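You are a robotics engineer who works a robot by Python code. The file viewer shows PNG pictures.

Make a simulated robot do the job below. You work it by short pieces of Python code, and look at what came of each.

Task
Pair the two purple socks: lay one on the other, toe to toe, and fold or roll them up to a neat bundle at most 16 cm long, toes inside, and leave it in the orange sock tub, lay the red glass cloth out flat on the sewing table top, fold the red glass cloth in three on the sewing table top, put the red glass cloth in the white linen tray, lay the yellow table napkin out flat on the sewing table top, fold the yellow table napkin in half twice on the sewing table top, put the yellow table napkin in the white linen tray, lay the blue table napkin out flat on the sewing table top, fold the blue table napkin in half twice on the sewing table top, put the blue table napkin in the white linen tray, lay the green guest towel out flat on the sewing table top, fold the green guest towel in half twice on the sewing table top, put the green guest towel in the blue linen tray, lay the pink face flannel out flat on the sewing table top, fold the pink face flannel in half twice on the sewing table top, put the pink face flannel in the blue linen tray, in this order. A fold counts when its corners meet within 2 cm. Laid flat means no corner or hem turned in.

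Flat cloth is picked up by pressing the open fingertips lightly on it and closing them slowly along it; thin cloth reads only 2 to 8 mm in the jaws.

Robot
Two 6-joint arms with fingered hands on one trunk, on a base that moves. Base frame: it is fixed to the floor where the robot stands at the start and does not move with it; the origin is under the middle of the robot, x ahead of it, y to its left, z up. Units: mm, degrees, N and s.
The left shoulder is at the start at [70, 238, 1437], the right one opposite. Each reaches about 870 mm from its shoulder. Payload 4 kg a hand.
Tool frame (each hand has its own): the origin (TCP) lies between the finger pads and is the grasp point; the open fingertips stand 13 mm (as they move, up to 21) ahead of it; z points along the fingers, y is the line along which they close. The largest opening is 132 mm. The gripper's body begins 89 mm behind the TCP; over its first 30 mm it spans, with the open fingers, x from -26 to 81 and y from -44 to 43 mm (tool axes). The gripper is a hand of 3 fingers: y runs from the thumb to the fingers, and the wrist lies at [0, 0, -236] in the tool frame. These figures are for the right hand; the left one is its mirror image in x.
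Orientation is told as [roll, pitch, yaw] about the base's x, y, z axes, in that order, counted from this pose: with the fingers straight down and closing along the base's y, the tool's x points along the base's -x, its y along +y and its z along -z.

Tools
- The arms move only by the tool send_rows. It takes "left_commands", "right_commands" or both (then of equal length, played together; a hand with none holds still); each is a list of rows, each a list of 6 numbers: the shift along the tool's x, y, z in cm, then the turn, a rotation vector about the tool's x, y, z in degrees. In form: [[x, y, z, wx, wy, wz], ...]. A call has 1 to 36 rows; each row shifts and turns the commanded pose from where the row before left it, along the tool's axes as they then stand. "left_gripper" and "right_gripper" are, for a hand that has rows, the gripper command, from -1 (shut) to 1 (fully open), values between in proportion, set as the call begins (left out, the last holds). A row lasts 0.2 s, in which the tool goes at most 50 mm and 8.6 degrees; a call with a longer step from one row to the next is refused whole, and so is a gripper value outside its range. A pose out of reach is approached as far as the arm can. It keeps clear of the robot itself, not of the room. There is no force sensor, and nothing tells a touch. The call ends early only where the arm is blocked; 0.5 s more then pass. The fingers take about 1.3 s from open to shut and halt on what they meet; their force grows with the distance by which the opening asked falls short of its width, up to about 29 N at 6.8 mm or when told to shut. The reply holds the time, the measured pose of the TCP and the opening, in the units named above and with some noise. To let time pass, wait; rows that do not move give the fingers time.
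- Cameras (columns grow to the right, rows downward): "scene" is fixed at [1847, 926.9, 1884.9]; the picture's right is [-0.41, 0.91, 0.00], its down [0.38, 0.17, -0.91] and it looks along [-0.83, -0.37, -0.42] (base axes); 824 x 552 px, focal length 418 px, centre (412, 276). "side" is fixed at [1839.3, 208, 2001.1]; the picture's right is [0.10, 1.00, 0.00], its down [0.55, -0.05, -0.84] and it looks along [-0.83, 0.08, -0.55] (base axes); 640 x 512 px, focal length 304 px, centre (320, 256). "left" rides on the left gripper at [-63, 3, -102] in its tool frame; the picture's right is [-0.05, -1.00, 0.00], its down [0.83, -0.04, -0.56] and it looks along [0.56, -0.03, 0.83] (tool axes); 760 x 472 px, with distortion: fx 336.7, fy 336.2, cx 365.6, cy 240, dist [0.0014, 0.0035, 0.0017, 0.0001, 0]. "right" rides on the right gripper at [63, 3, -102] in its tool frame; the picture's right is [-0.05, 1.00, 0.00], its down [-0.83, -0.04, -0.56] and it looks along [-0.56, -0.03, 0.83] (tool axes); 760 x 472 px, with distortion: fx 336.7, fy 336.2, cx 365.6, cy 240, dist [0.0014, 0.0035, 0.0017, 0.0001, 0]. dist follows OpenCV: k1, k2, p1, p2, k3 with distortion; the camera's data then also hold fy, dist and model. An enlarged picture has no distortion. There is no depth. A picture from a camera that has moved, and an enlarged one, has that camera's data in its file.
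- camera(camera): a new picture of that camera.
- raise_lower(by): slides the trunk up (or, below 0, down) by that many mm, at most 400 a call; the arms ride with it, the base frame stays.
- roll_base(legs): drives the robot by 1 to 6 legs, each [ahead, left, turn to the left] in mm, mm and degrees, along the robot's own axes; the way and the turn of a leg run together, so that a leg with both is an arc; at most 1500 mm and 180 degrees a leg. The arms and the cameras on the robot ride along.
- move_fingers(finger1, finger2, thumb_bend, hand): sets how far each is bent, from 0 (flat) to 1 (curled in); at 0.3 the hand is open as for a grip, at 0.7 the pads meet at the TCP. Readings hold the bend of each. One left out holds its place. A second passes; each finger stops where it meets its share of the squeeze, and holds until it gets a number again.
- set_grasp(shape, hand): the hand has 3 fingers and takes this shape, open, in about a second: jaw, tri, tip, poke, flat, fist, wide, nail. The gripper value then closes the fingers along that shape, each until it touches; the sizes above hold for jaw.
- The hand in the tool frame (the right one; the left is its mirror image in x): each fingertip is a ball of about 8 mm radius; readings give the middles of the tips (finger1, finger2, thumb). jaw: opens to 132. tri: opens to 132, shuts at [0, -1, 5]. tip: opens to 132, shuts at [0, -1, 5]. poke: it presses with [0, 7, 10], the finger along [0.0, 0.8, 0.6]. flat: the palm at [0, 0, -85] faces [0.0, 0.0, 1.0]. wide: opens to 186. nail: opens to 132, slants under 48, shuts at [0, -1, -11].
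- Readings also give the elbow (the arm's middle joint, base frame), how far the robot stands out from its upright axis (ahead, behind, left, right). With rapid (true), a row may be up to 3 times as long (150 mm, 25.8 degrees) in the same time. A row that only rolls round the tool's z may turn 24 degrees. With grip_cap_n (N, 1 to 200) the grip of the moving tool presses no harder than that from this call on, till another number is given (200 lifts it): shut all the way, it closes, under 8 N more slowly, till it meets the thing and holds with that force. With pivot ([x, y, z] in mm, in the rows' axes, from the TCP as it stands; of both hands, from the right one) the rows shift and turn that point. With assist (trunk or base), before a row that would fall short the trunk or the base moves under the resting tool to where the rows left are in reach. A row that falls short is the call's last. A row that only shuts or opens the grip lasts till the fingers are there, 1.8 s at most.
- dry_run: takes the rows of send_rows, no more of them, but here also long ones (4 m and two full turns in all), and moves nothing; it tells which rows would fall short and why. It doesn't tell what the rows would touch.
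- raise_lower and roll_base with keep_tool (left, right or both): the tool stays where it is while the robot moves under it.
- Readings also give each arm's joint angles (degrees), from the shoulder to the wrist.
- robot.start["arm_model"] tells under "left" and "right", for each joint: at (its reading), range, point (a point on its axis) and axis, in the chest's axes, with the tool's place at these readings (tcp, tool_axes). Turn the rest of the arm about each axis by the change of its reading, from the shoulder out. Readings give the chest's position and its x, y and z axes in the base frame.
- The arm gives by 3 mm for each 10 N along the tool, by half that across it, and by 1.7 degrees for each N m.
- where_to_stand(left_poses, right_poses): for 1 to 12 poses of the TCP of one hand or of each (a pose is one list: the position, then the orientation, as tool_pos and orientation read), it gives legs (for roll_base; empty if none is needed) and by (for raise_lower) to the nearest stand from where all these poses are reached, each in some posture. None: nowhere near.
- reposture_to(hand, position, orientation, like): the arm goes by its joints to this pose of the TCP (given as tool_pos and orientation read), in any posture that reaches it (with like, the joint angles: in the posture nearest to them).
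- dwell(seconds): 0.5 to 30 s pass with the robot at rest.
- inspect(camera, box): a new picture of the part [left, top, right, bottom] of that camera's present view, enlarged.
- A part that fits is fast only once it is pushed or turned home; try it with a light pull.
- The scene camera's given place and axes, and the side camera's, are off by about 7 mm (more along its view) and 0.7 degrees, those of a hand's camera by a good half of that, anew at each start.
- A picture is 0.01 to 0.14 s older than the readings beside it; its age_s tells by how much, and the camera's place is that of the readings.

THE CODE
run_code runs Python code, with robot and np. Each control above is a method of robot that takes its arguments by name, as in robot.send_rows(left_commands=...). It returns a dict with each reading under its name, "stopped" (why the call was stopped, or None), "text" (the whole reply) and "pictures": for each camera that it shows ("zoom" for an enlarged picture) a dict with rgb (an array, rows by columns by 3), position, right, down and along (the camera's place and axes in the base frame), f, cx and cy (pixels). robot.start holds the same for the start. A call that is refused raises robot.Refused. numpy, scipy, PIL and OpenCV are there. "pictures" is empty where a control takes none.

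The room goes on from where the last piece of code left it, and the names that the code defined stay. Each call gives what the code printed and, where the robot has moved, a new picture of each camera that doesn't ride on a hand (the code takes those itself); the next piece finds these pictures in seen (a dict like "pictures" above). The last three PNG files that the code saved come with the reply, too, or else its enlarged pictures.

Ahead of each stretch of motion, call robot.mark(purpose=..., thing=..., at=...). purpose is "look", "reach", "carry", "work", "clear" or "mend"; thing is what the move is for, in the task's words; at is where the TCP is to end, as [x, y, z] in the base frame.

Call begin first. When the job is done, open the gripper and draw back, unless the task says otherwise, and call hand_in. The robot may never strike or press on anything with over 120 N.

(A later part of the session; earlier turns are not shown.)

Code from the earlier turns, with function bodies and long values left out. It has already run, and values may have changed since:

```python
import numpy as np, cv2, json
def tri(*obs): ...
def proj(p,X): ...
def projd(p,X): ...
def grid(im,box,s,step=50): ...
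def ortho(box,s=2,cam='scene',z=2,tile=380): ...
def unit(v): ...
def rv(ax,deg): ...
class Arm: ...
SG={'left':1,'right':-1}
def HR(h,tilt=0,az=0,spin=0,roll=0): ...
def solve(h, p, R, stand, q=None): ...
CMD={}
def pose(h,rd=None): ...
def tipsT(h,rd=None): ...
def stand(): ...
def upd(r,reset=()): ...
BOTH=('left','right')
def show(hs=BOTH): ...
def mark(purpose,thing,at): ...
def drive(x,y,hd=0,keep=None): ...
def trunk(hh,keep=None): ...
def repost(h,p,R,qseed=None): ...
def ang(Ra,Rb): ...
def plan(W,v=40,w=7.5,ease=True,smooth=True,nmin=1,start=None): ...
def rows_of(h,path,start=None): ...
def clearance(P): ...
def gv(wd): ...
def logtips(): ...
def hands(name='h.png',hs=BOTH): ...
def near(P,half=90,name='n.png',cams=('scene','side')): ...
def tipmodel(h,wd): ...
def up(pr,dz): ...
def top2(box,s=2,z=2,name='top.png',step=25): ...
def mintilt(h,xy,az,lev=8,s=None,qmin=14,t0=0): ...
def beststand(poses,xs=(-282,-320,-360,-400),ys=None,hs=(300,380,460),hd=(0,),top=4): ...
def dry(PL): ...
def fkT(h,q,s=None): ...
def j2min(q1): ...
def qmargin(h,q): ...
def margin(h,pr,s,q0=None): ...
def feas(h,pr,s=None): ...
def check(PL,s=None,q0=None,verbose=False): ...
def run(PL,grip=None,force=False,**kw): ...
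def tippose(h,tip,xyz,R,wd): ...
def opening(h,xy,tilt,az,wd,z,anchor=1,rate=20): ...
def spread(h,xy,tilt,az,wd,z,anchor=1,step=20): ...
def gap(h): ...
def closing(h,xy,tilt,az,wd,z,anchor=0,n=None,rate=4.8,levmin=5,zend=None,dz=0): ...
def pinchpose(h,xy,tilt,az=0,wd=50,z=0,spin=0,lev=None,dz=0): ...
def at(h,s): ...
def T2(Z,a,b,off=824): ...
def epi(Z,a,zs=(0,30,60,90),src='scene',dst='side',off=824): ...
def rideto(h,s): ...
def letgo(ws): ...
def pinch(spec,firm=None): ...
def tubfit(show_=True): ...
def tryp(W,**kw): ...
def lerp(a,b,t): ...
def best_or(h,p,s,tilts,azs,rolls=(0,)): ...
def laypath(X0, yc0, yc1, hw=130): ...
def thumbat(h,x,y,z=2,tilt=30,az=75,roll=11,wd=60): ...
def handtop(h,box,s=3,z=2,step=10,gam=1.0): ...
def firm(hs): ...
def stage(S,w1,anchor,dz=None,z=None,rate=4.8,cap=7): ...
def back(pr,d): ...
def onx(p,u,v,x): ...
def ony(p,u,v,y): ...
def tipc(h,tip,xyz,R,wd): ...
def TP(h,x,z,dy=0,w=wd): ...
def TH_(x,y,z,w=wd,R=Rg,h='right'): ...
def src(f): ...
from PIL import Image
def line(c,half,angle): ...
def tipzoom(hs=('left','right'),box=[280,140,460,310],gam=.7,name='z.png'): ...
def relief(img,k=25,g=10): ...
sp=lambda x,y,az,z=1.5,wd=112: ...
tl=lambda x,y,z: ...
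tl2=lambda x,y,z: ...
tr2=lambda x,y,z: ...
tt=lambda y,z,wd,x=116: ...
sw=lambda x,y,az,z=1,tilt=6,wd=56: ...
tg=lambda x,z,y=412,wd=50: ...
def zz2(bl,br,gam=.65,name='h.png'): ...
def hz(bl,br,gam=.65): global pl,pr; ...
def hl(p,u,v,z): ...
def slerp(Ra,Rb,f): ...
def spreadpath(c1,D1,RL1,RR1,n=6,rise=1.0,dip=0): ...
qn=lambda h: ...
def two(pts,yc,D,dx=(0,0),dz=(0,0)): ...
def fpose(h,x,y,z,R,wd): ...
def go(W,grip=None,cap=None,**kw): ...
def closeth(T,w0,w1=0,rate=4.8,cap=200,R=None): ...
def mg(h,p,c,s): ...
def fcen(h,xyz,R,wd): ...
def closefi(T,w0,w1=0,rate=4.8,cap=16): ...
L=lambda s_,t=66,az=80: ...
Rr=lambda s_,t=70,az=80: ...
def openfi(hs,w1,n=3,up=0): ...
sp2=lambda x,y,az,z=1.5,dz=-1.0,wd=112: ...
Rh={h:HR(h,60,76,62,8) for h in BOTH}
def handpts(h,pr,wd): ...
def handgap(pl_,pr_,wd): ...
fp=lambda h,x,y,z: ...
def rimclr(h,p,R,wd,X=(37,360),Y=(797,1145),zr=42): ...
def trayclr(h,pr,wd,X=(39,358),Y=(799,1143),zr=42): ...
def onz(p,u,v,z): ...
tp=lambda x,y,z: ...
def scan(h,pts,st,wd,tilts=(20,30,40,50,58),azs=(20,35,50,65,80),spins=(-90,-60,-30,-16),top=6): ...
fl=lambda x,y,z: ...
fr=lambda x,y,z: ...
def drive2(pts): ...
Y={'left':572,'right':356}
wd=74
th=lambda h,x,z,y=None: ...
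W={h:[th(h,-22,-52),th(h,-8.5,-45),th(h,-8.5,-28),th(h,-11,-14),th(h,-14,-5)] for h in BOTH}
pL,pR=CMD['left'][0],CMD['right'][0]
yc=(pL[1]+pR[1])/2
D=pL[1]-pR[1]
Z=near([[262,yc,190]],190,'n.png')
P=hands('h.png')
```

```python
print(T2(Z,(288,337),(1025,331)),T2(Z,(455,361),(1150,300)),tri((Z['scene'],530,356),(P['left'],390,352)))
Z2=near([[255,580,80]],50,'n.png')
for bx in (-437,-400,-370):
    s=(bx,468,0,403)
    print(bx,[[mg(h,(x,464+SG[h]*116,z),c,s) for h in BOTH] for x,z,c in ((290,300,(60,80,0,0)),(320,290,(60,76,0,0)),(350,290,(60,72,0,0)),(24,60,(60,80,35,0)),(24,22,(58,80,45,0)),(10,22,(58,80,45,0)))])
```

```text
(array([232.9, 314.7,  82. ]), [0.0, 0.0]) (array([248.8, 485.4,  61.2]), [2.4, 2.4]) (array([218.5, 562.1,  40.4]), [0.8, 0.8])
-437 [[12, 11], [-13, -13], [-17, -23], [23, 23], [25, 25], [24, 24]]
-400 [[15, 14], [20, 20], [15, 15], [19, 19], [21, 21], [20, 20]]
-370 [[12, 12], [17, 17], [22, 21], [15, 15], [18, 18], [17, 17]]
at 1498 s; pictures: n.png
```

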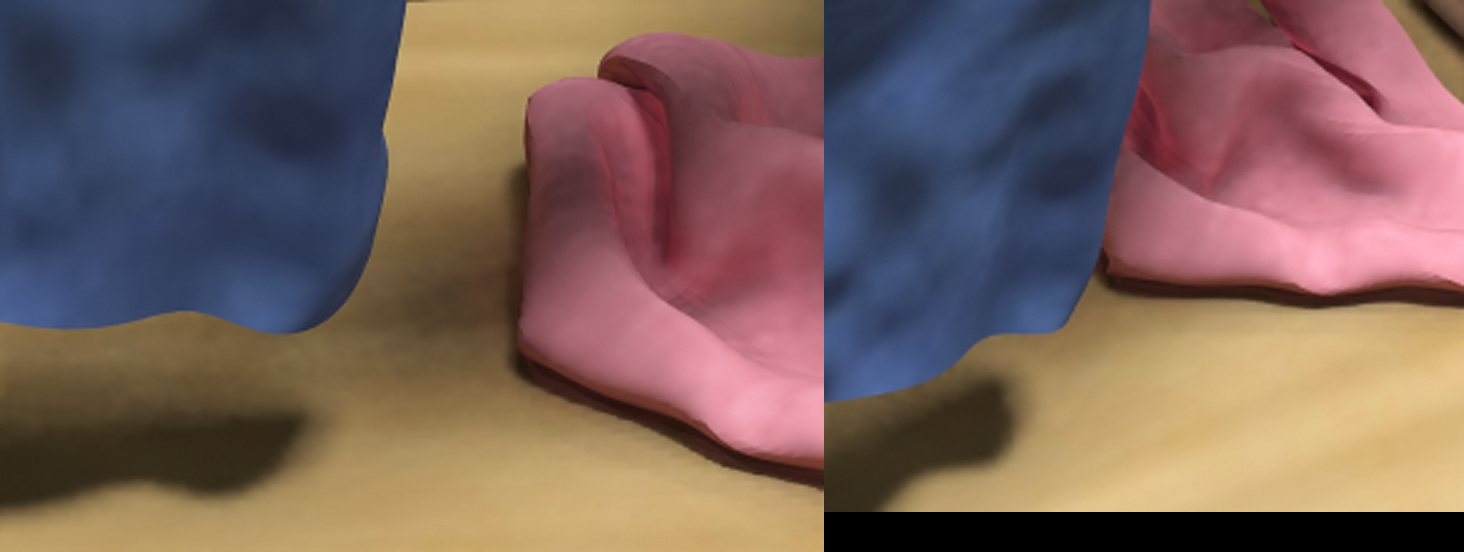

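```python
def Dm():
    upd(robot.dwell(seconds=.5)) if 0 else None
    return float(pose('left')[0][1]-pose('right')[0][1])
print(Dm())
for Dn in (236,246,256):
    go(two([(262,338,(60,80,0,0))],yc,Dn),v=6)
    e=Dn-Dm();print(Dn,round(e,1),gap('left').round(1),gap('right').round(1))
    D=Dn
    if e>2.5: break
Z=near([[262,yc,190]],190,'n.png');P=hands('h.png')
```

```text
220.88677597410071
236 1.8 [11.6 11.2] [11.4 10.6]
246 10.0 [11.6 11.2] [11.4 10.6]
at 1500 s; pictures: scene, side, n.png, h.png
```

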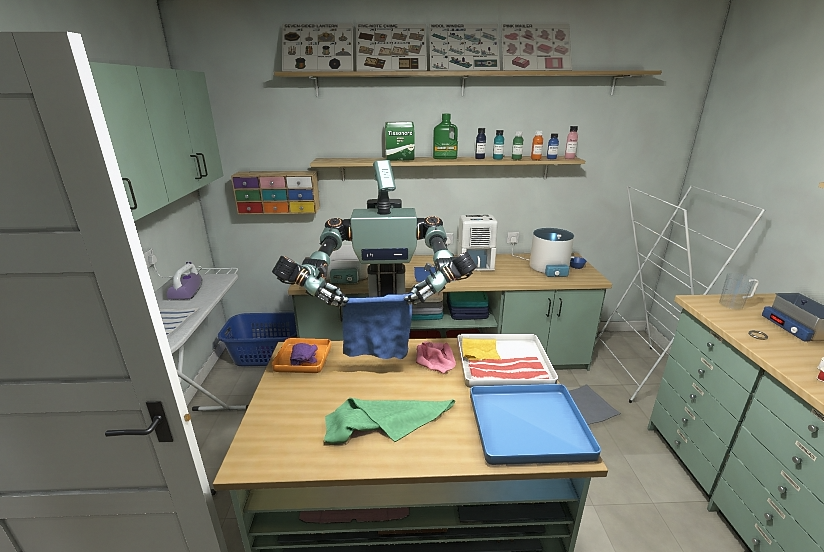

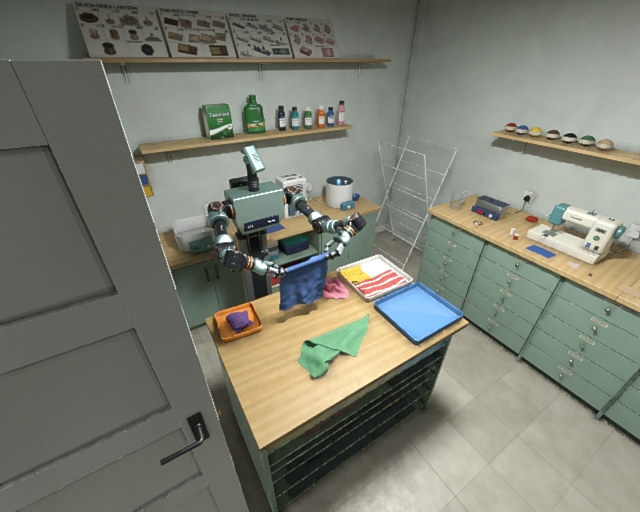

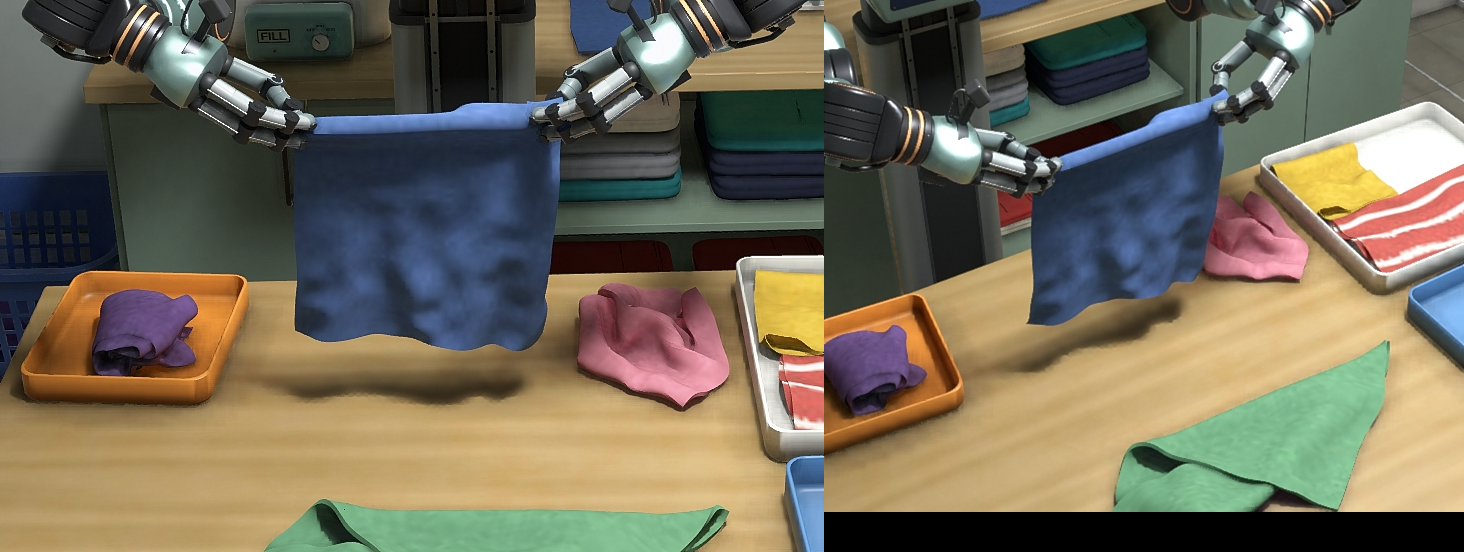

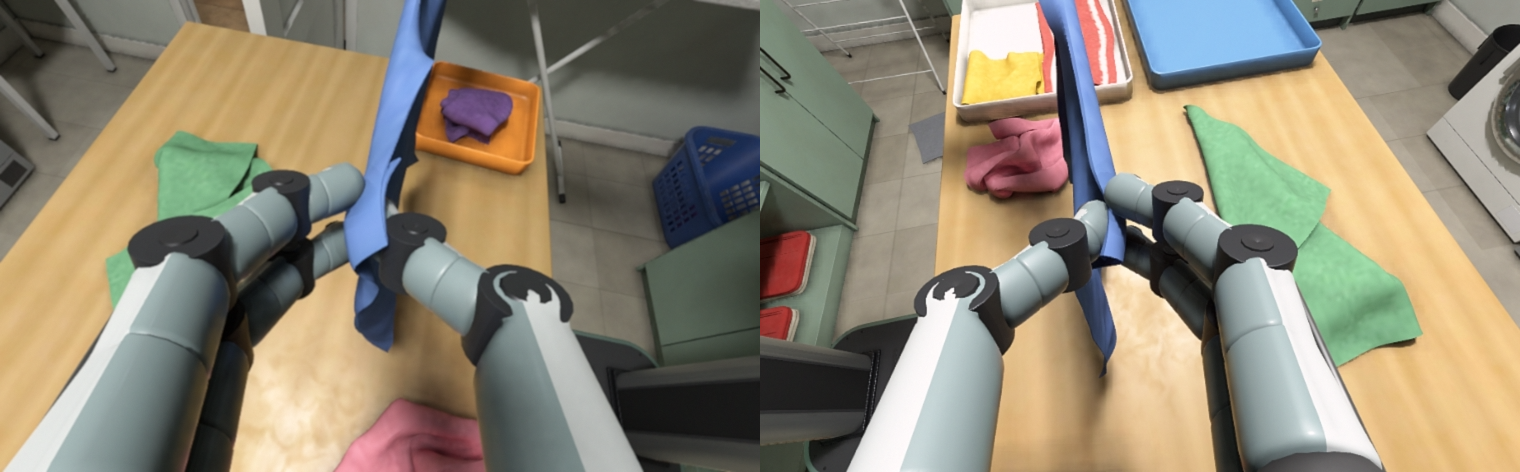

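```python
D=230
go(two([(262,338,(60,80,0,0))],yc,D),v=10)
drive(-365,yc+2,0)
for h in BOTH: CMD[h]=pose(h)
print(stand())
mark('work','blue table napkin',[34,yc,24])
pts=[(368,318,(60,73,0,0)),(370,297,(60,73,0,0)),(335,283,(60,75,0,0)),(296,264,(60,78,0,0)),(256,236,(60,80,0,0)),(215,200,(60,80,4,0))]
go(two(pts,yc,D),v=22)
Z=near([[270,yc,60]],150,'n.png');P=hands('h.png')
```

```text
(np.float64(-359.5149611931988), np.float64(467.77232996218663), 0.41000000000000014, np.float64(402.5))
at 1507 s; pictures: scene, side, n.png, h.png
```

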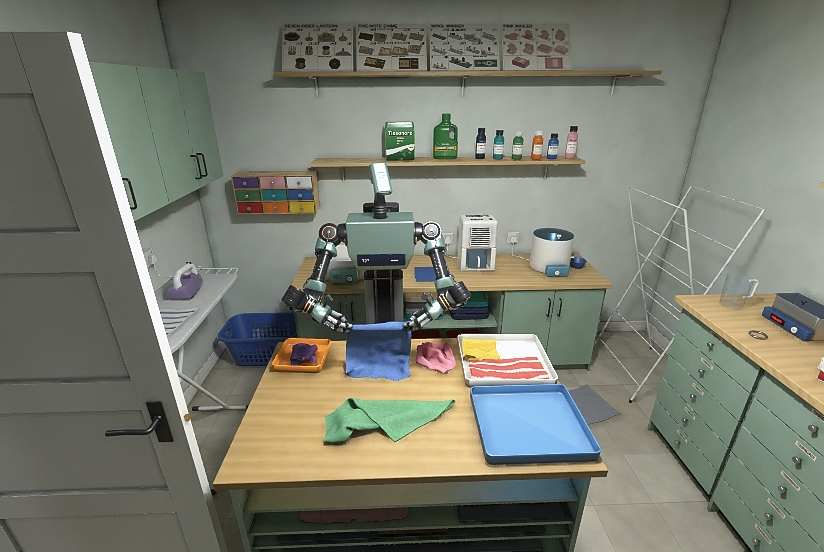

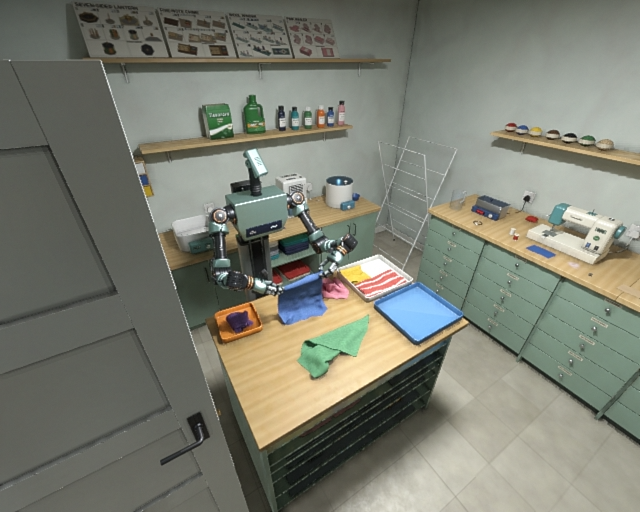

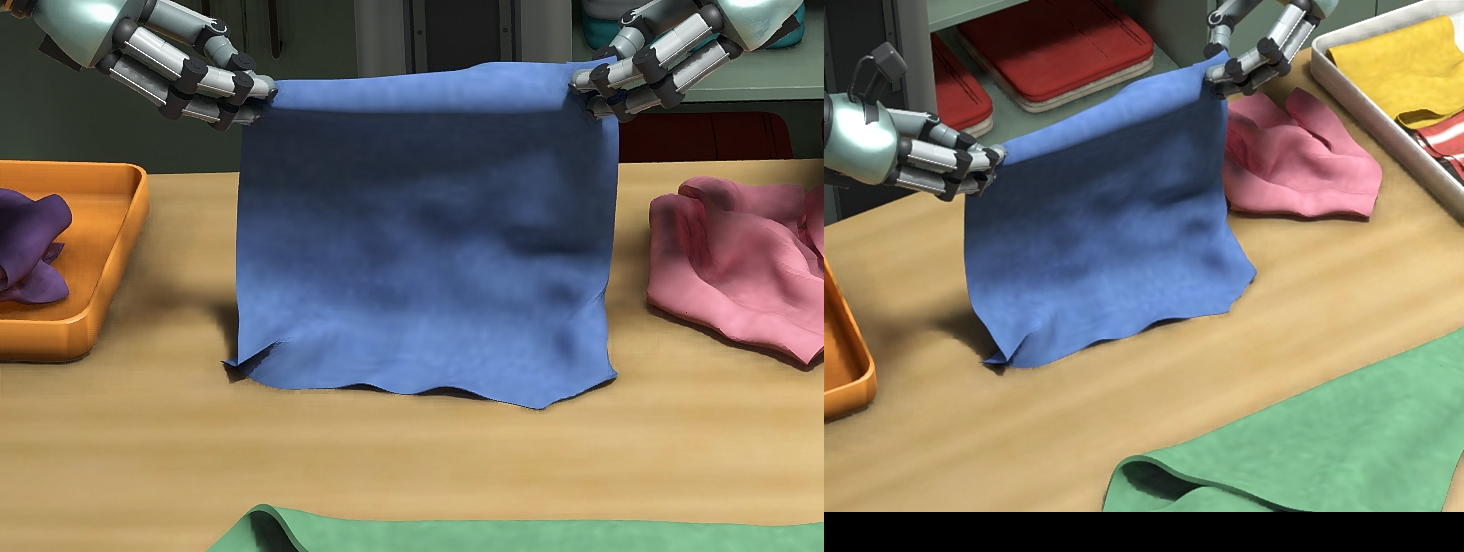

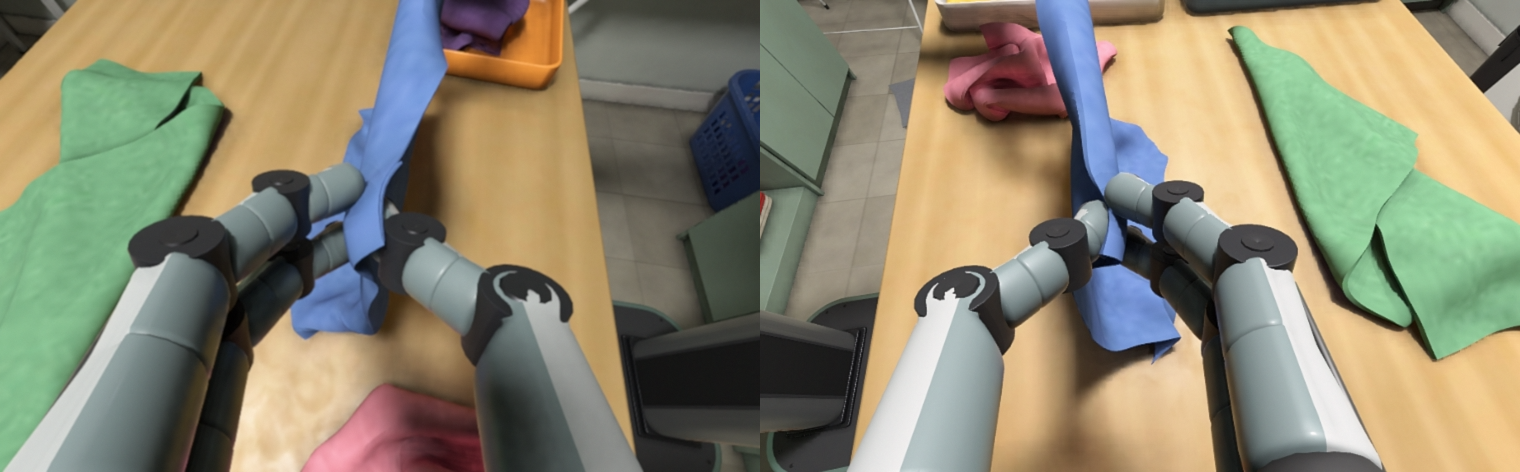

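```python
Za=near([[275,335,5]],40,'n.png');Zb=near([[285,570,5]],45,'n2.png')
hz((265,265,405,352),(330,295,450,370))
```

```text
at 1507 s; pictures: n.png, n2.png, h.png
```

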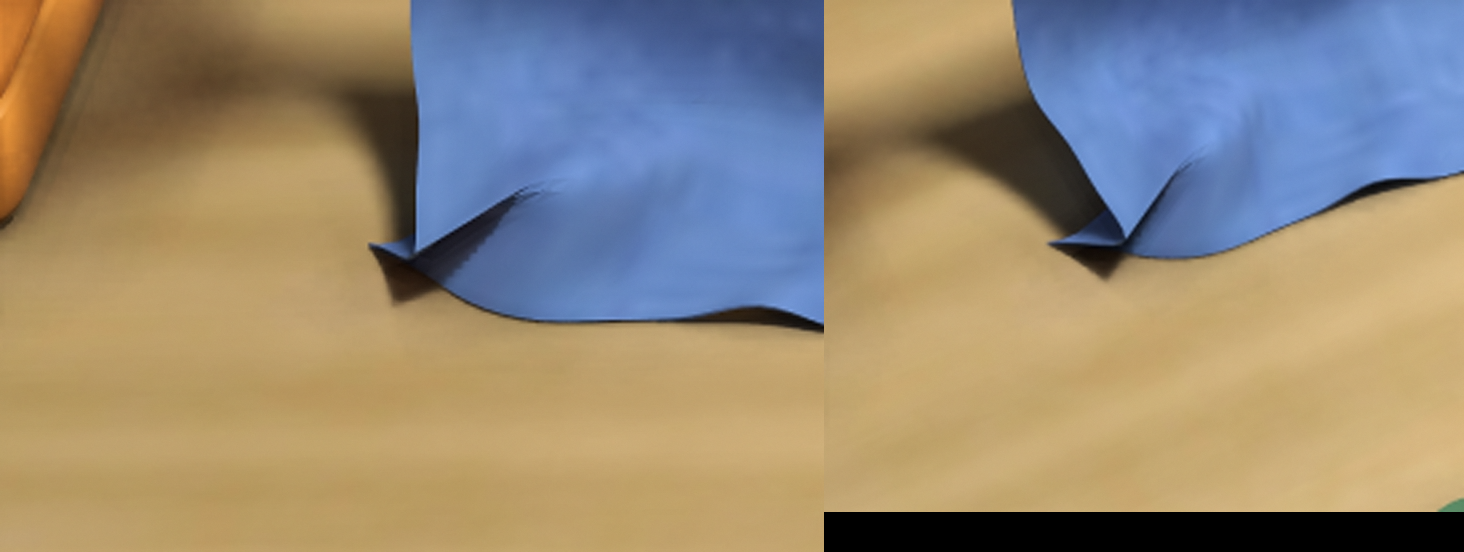

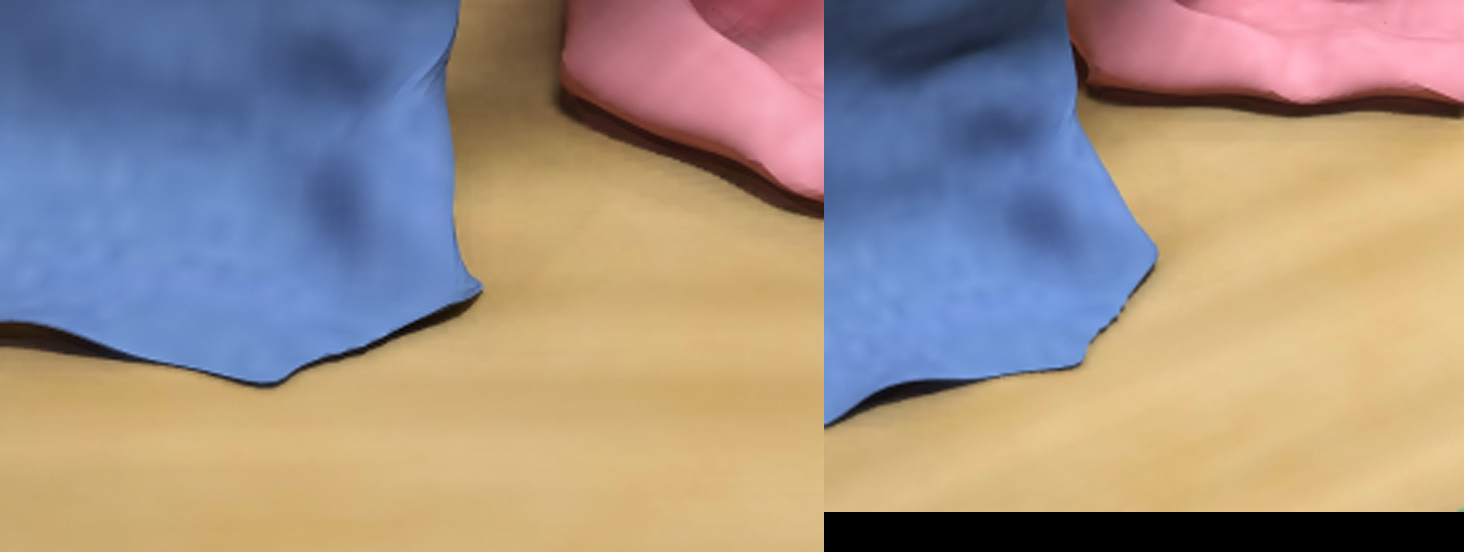

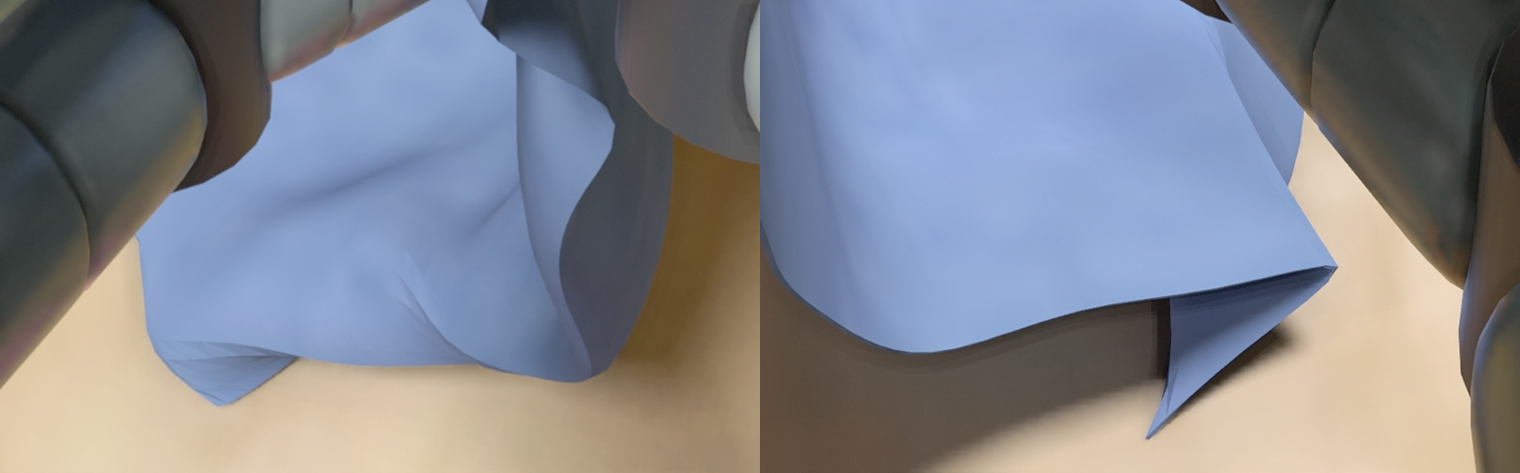

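```python
for bx in (-360,-400,-430):
    s=(bx,467,0,403)
    print(bx,[min(mg(h,(x,yc+SG[h]*115,z),c,s) for h in BOTH) for x,z,c in ((120,335,(60,80,0,0)),(20,320,(60,80,0,0)),(20,320,(66,88,0,0)),(20,320,(72,88,0,0)),(50,275,(66,86,0,0)),(130,200,(60,80,-10,0)),(230,100,(60,80,-40,0)),(290,40,(60,78,-68,0)),(305,24,(58,76,-76,0)))])
```

```text
-360 [11, 4, 8, 8, 11, 19, 22, 25, 21]
-400 [9, 9, 13, 13, 16, 17, 23, 7, -14]
-430 [8, 13, 17, 17, 17, 16, 25, -19, -29]
at 1507 s; pictures: none, as the robot has not moved
```

```python
mark('mend','blue table napkin',[300,yc,26])
go(two([(212,270,(60,80,0,0)),(150,332,(61,82,0,0))],yc,D),v=30)
go(two([(45,330,(66,88,0,0))],yc,228,dz=(0,-26)),v=24)
upd(robot.dwell(seconds=.6),BOTH)
Z=near([[45,yc,150]],180,'n.png');P=hands('h.png')
```

```text
at 1513 s; pictures: scene, side, n.png, h.png
```

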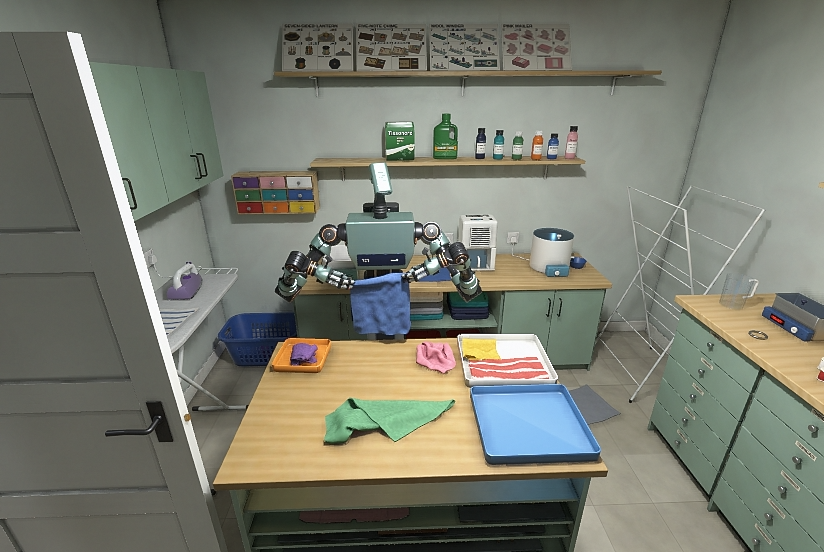

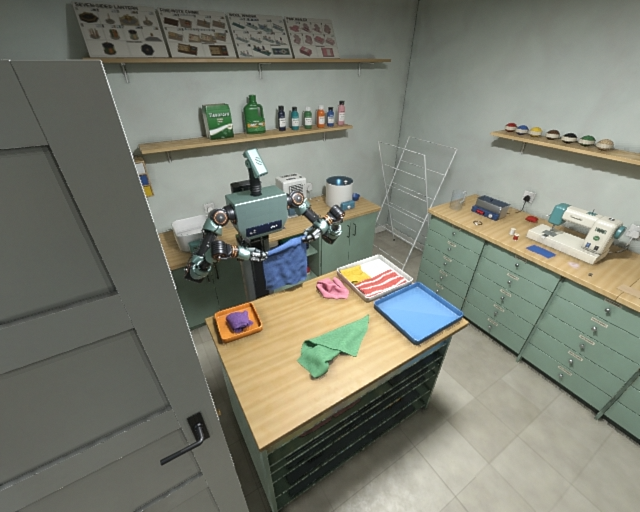

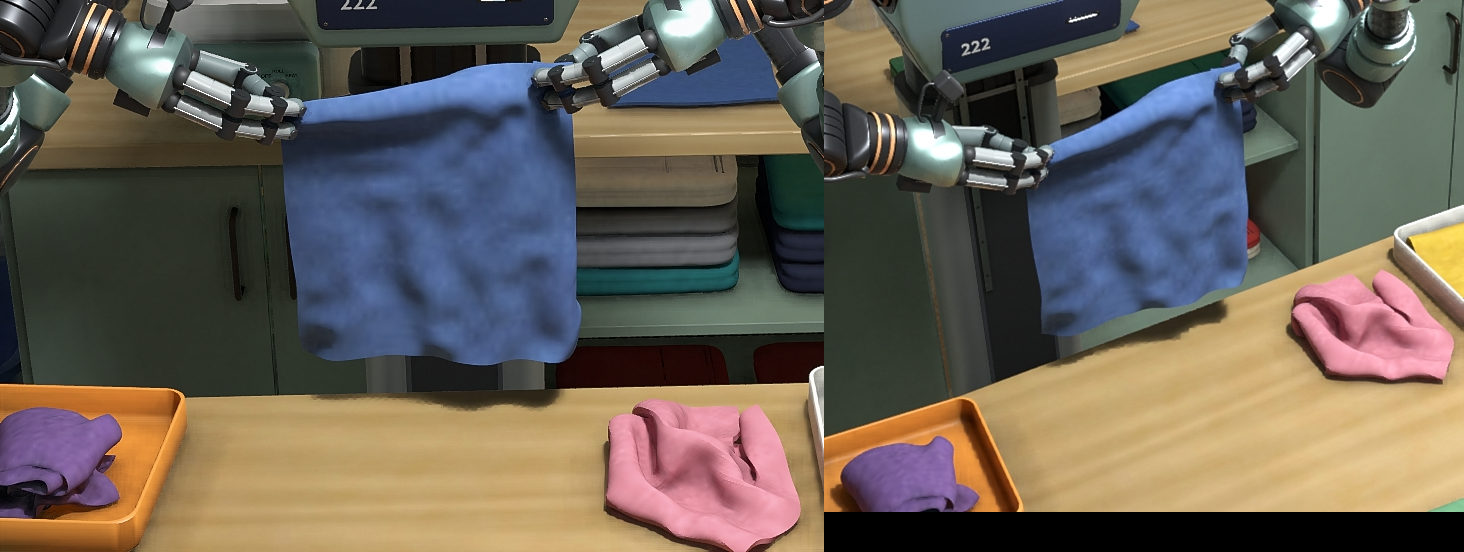

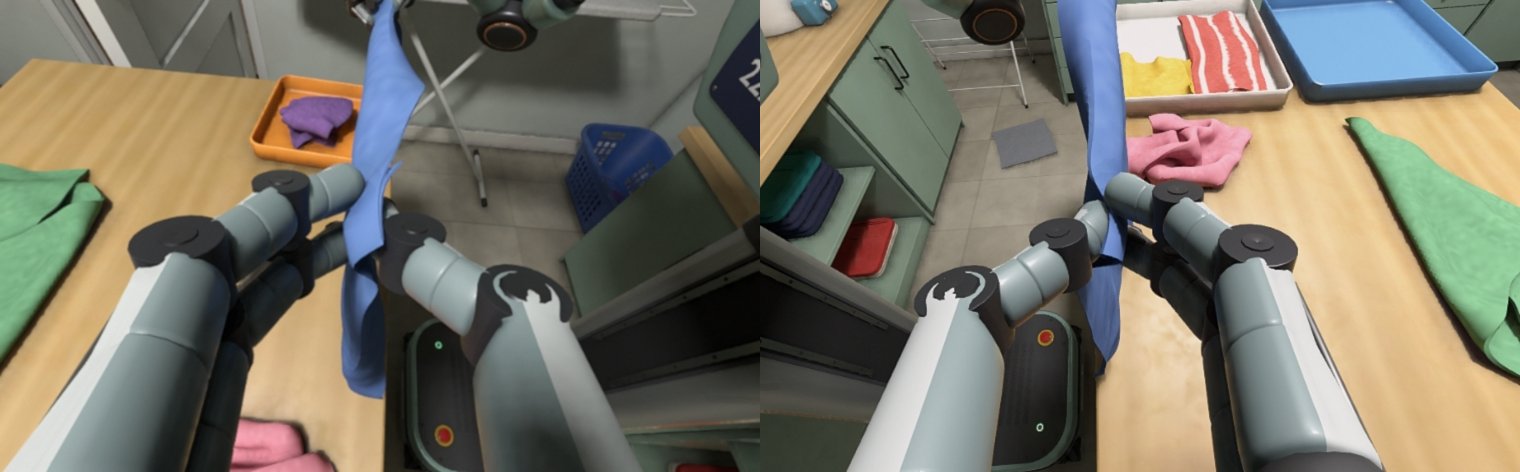

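```python
def two2(pts,yc,D):
    W={'left':[],'right':[]}
    for x,z,ox,oz,c in pts:
        W['left'].append((np.array([x,yc+D/2,z]),HR('left',*c)));W['right'].append((np.array([x+ox,yc-D/2,z+oz]),HR('right',*c)))
    return W
mark('work','blue table napkin',[305,yc,26])
pts=[(52,294,0,-26,(66,88,0,0)),(88,274,0,-26,(64,85,0,0)),(128,242,-2,-25,(62,82,-6,0)),(180,186,-6,-24,(60,80,-16,0)),(238,114,-14,-18,(60,80,-38,0)),(282,60,-22,-8,(60,79,-60,0)),(306,30,-26,0,(58,77,-74,0))]
go(two2(pts,yc-4,228),v=24)
top2((-30,400,250,680),1.6,4,'top.png',50);P=hands('h.png');Z=near([[170,yc,10]],150,'n.png');print(tipsT('left').round(),tipsT('right').round())
```

```text
[[320. 573.  26.]
 [297. 571.  20.]
 [307. 568.  32.]] [[294. 351.  22.]
 [271. 355.  17.]
 [280. 357.  29.]]
at 1520 s; pictures: scene, side, top.png, h.png, n.png
```

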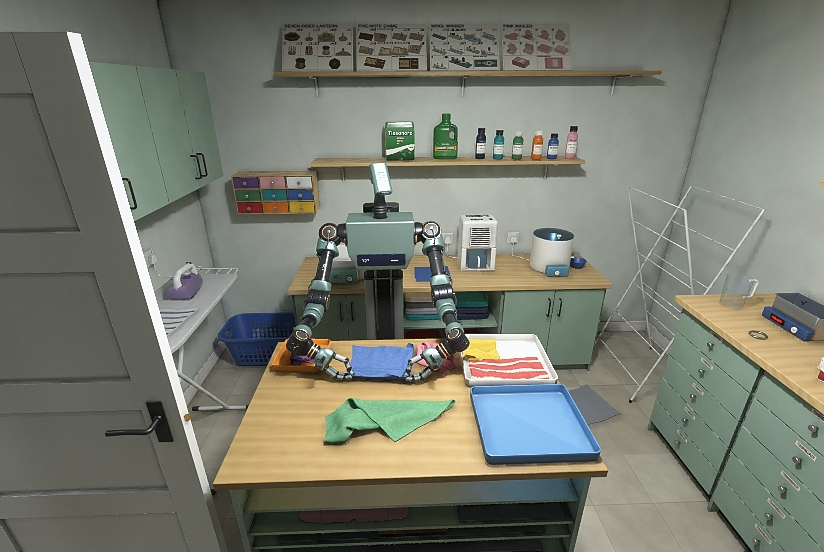

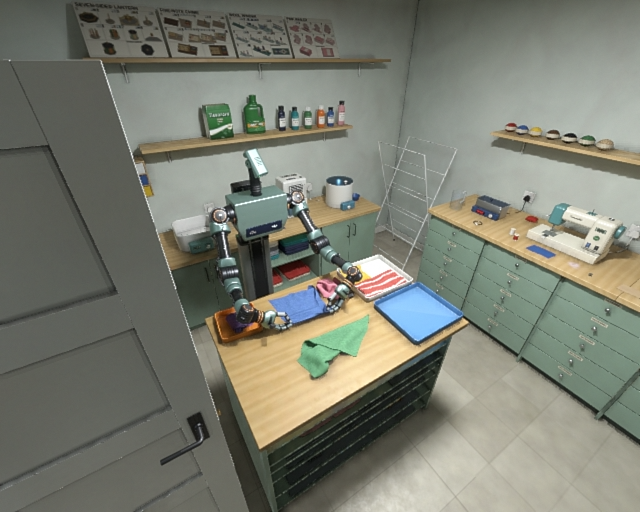

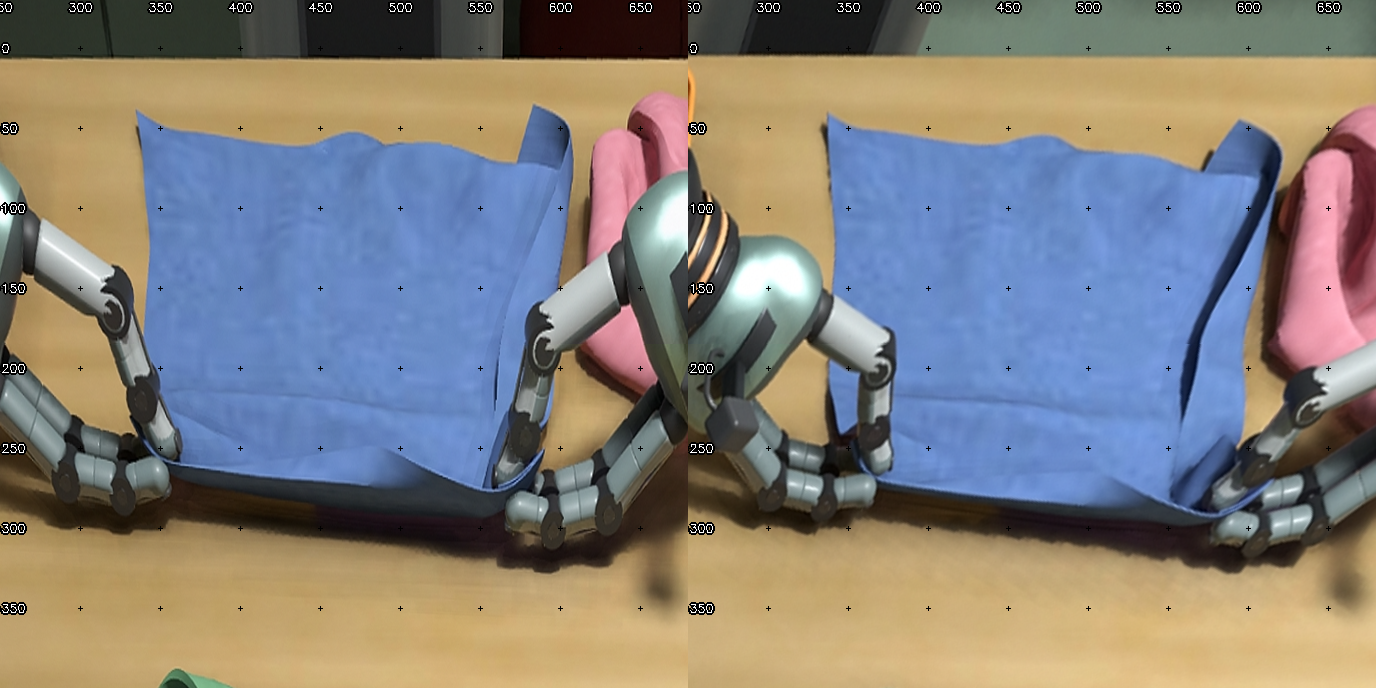

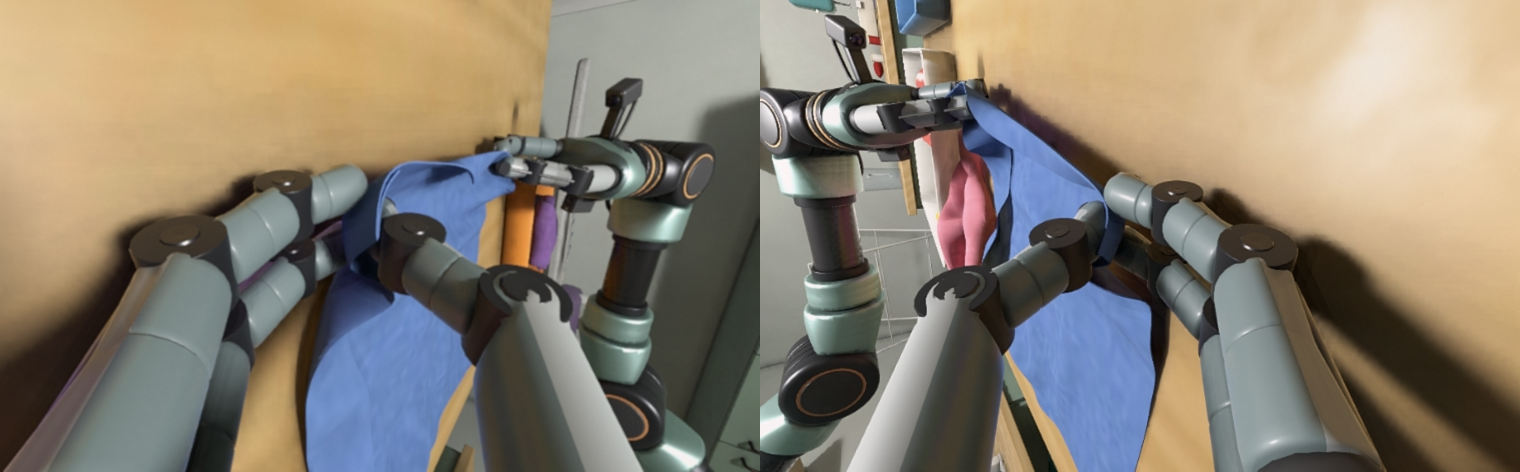

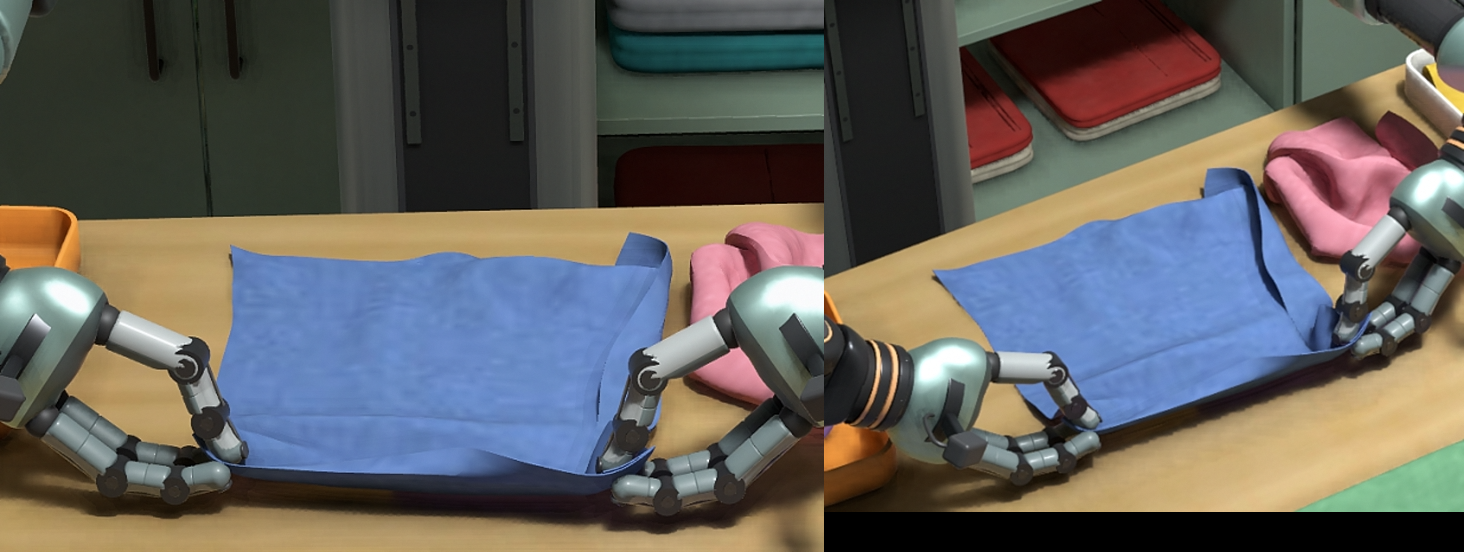

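```python
go(two2([(312,25,-24,0,(58,76,-80,0))],yc-10,228),v=10)
mark('clear','blue table napkin',[310,yc,90])
openfi(BOTH,28,up=2)
W={}
for h in BOTH:
    p,R=CMD[h];s=SG[h]
    W[h]=[(p+[6,s*20,0],R),(p+[14,s*42,6],R),(p+[10,s*62,70],HR(h,54,76,-60,0))]
go(W,v=18)
upd(robot.dwell(seconds=.5),BOTH)
top2((-30,400,250,680),1.6,4,'top.png',50);P=hands('h.png');Z=near([[170,yc,10]],150,'n.png')
```

```text
at 1527 s; pictures: scene, side, top.png, h.png, n.png
```

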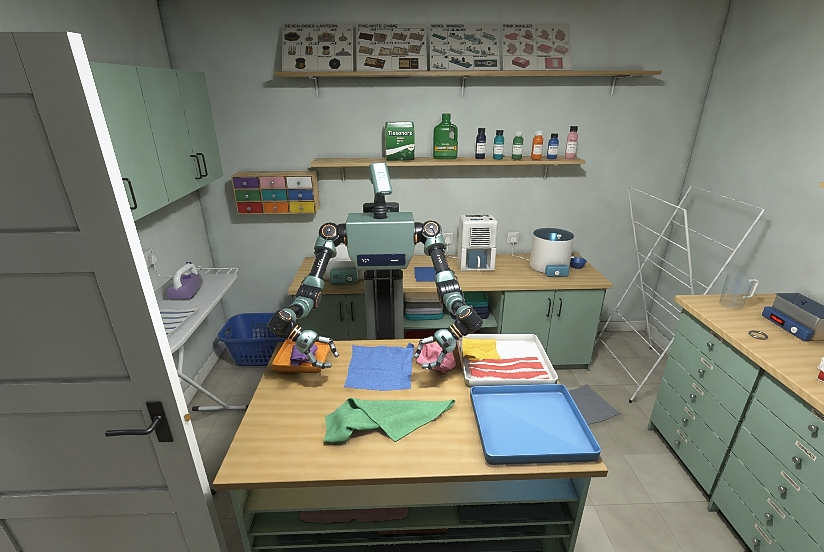

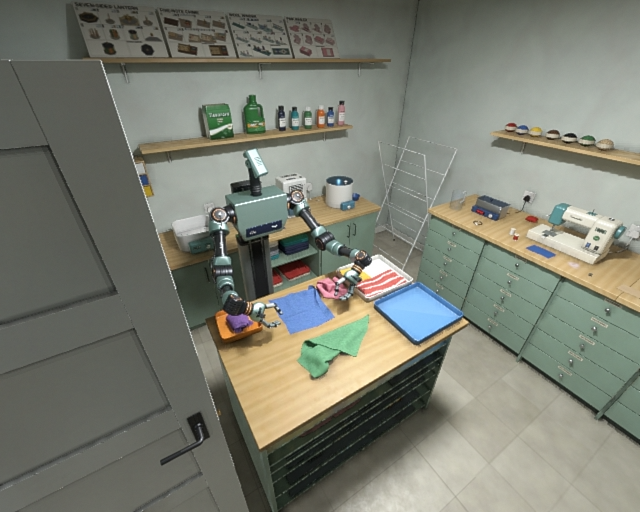

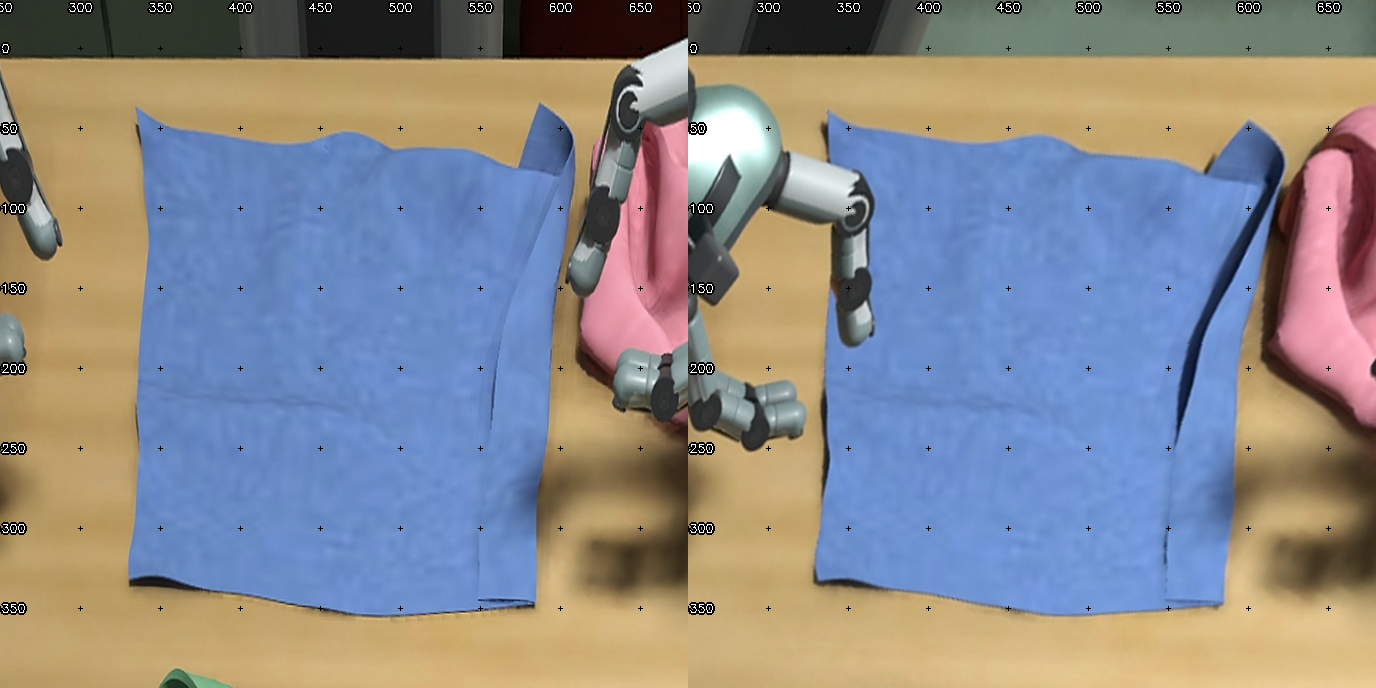

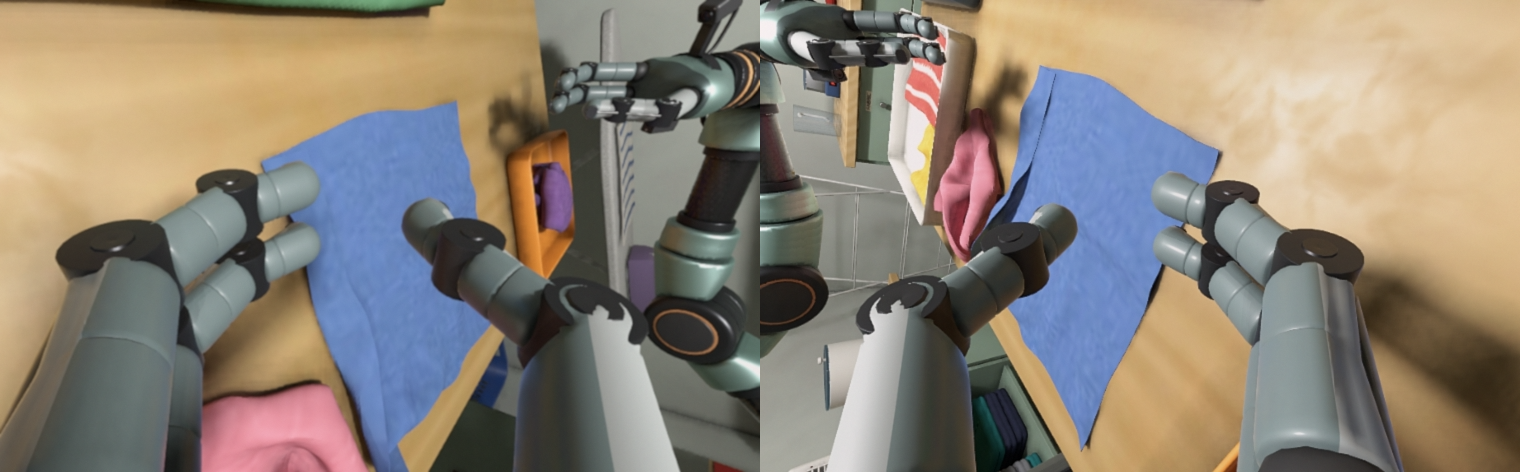

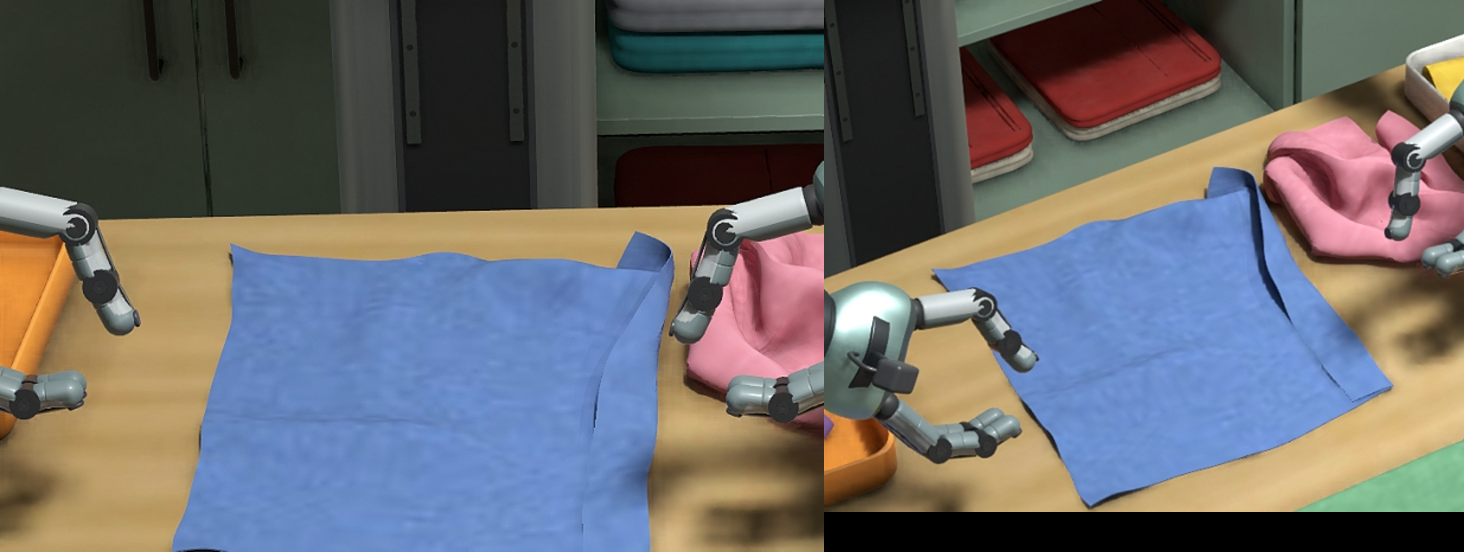

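```python
st=stand();wd=20
RR=HR('right',56,82,-16,0);fr=lambda x,y,z:tippose('right',1,[x,y,z],RR,20)
path=[(110,545),(122,578),(200,568),(280,560),(365,552)]
out=[]
for t in (40,48,55):
  for a in (35,50,65):
    for sp in (45,65,90):
        R=HR('left',t,a,sp,0);out.append((round(min(float(margin('left',tippose('left',2,[x,y,4],R,100),st,qn('left'))) for x,y in path)),t,a,sp))
out.sort(reverse=True);print(out[:12])
print([round(float(margin('right',fr(*p,0),st,qn('right')))) for p in ((195,365),(85,490))])
mark('work','blue table napkin',fr(195,325,0)[0])
go({'right':[fr(200,345,50),fr(198,363,12),fr(198,363,-.5)]},grip={'right':20},v=22)
go({'right':[fr(194,323,-.5)]},v=12)
go({'right':[fr(194,323,20),fr(95,470,30),fr(88,485,14)]},v=26)
top2((-30,400,250,680),1.6,4,'top.png',50)
```

```text
[(17, 55, 50, 45), (12, 55, 65, 90), (9, 55, 50, 65), (9, 48, 50, 45), (2, 55, 35, 45), (1, 55, 65, 65), (1, 48, 65, 90), (-1, 48, 50, 65), (-2, 40, 50, 45), (-3, 55, 50, 90), (-6, 48, 35, 45), (-11, 55, 35, 65)]
[23, -14]
right rows 10 ikerr 0.0 clear 90 maxdq 5 min|q5| 92 margins [ 67.  -6.  34.  94.  16. 132.] q [  1. -15. 109.  40. -98.  34.]
right hand would fall short: row 9, 10 (row 9: the arm would meet the robot's body; short by 21.0 mm and 0.0 degrees; the last pose is in reach with the trunk moved by 150.0 mm; with assist the robot looks for a place from which the rows are in reach)
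right fi
Traceback (most recent call last):
  File "code614", line 14, in <module>
    go({'right':[fr(194,323,20),fr(95,470,30),fr(88,485,14)]},v=26)
    ~~^^^^^^^^^^^^^^^^^^^^^^^^^^^^^^^^^^^^^^^^^^^^^^^^^^^^^^^^^^^^^
  File "code504", line 2, in go
    g,PL=tryp(W,**kw);assert g,'not reachable'
                             ^
AssertionError: not reachable
at 1531 s; pictures: scene, side
```

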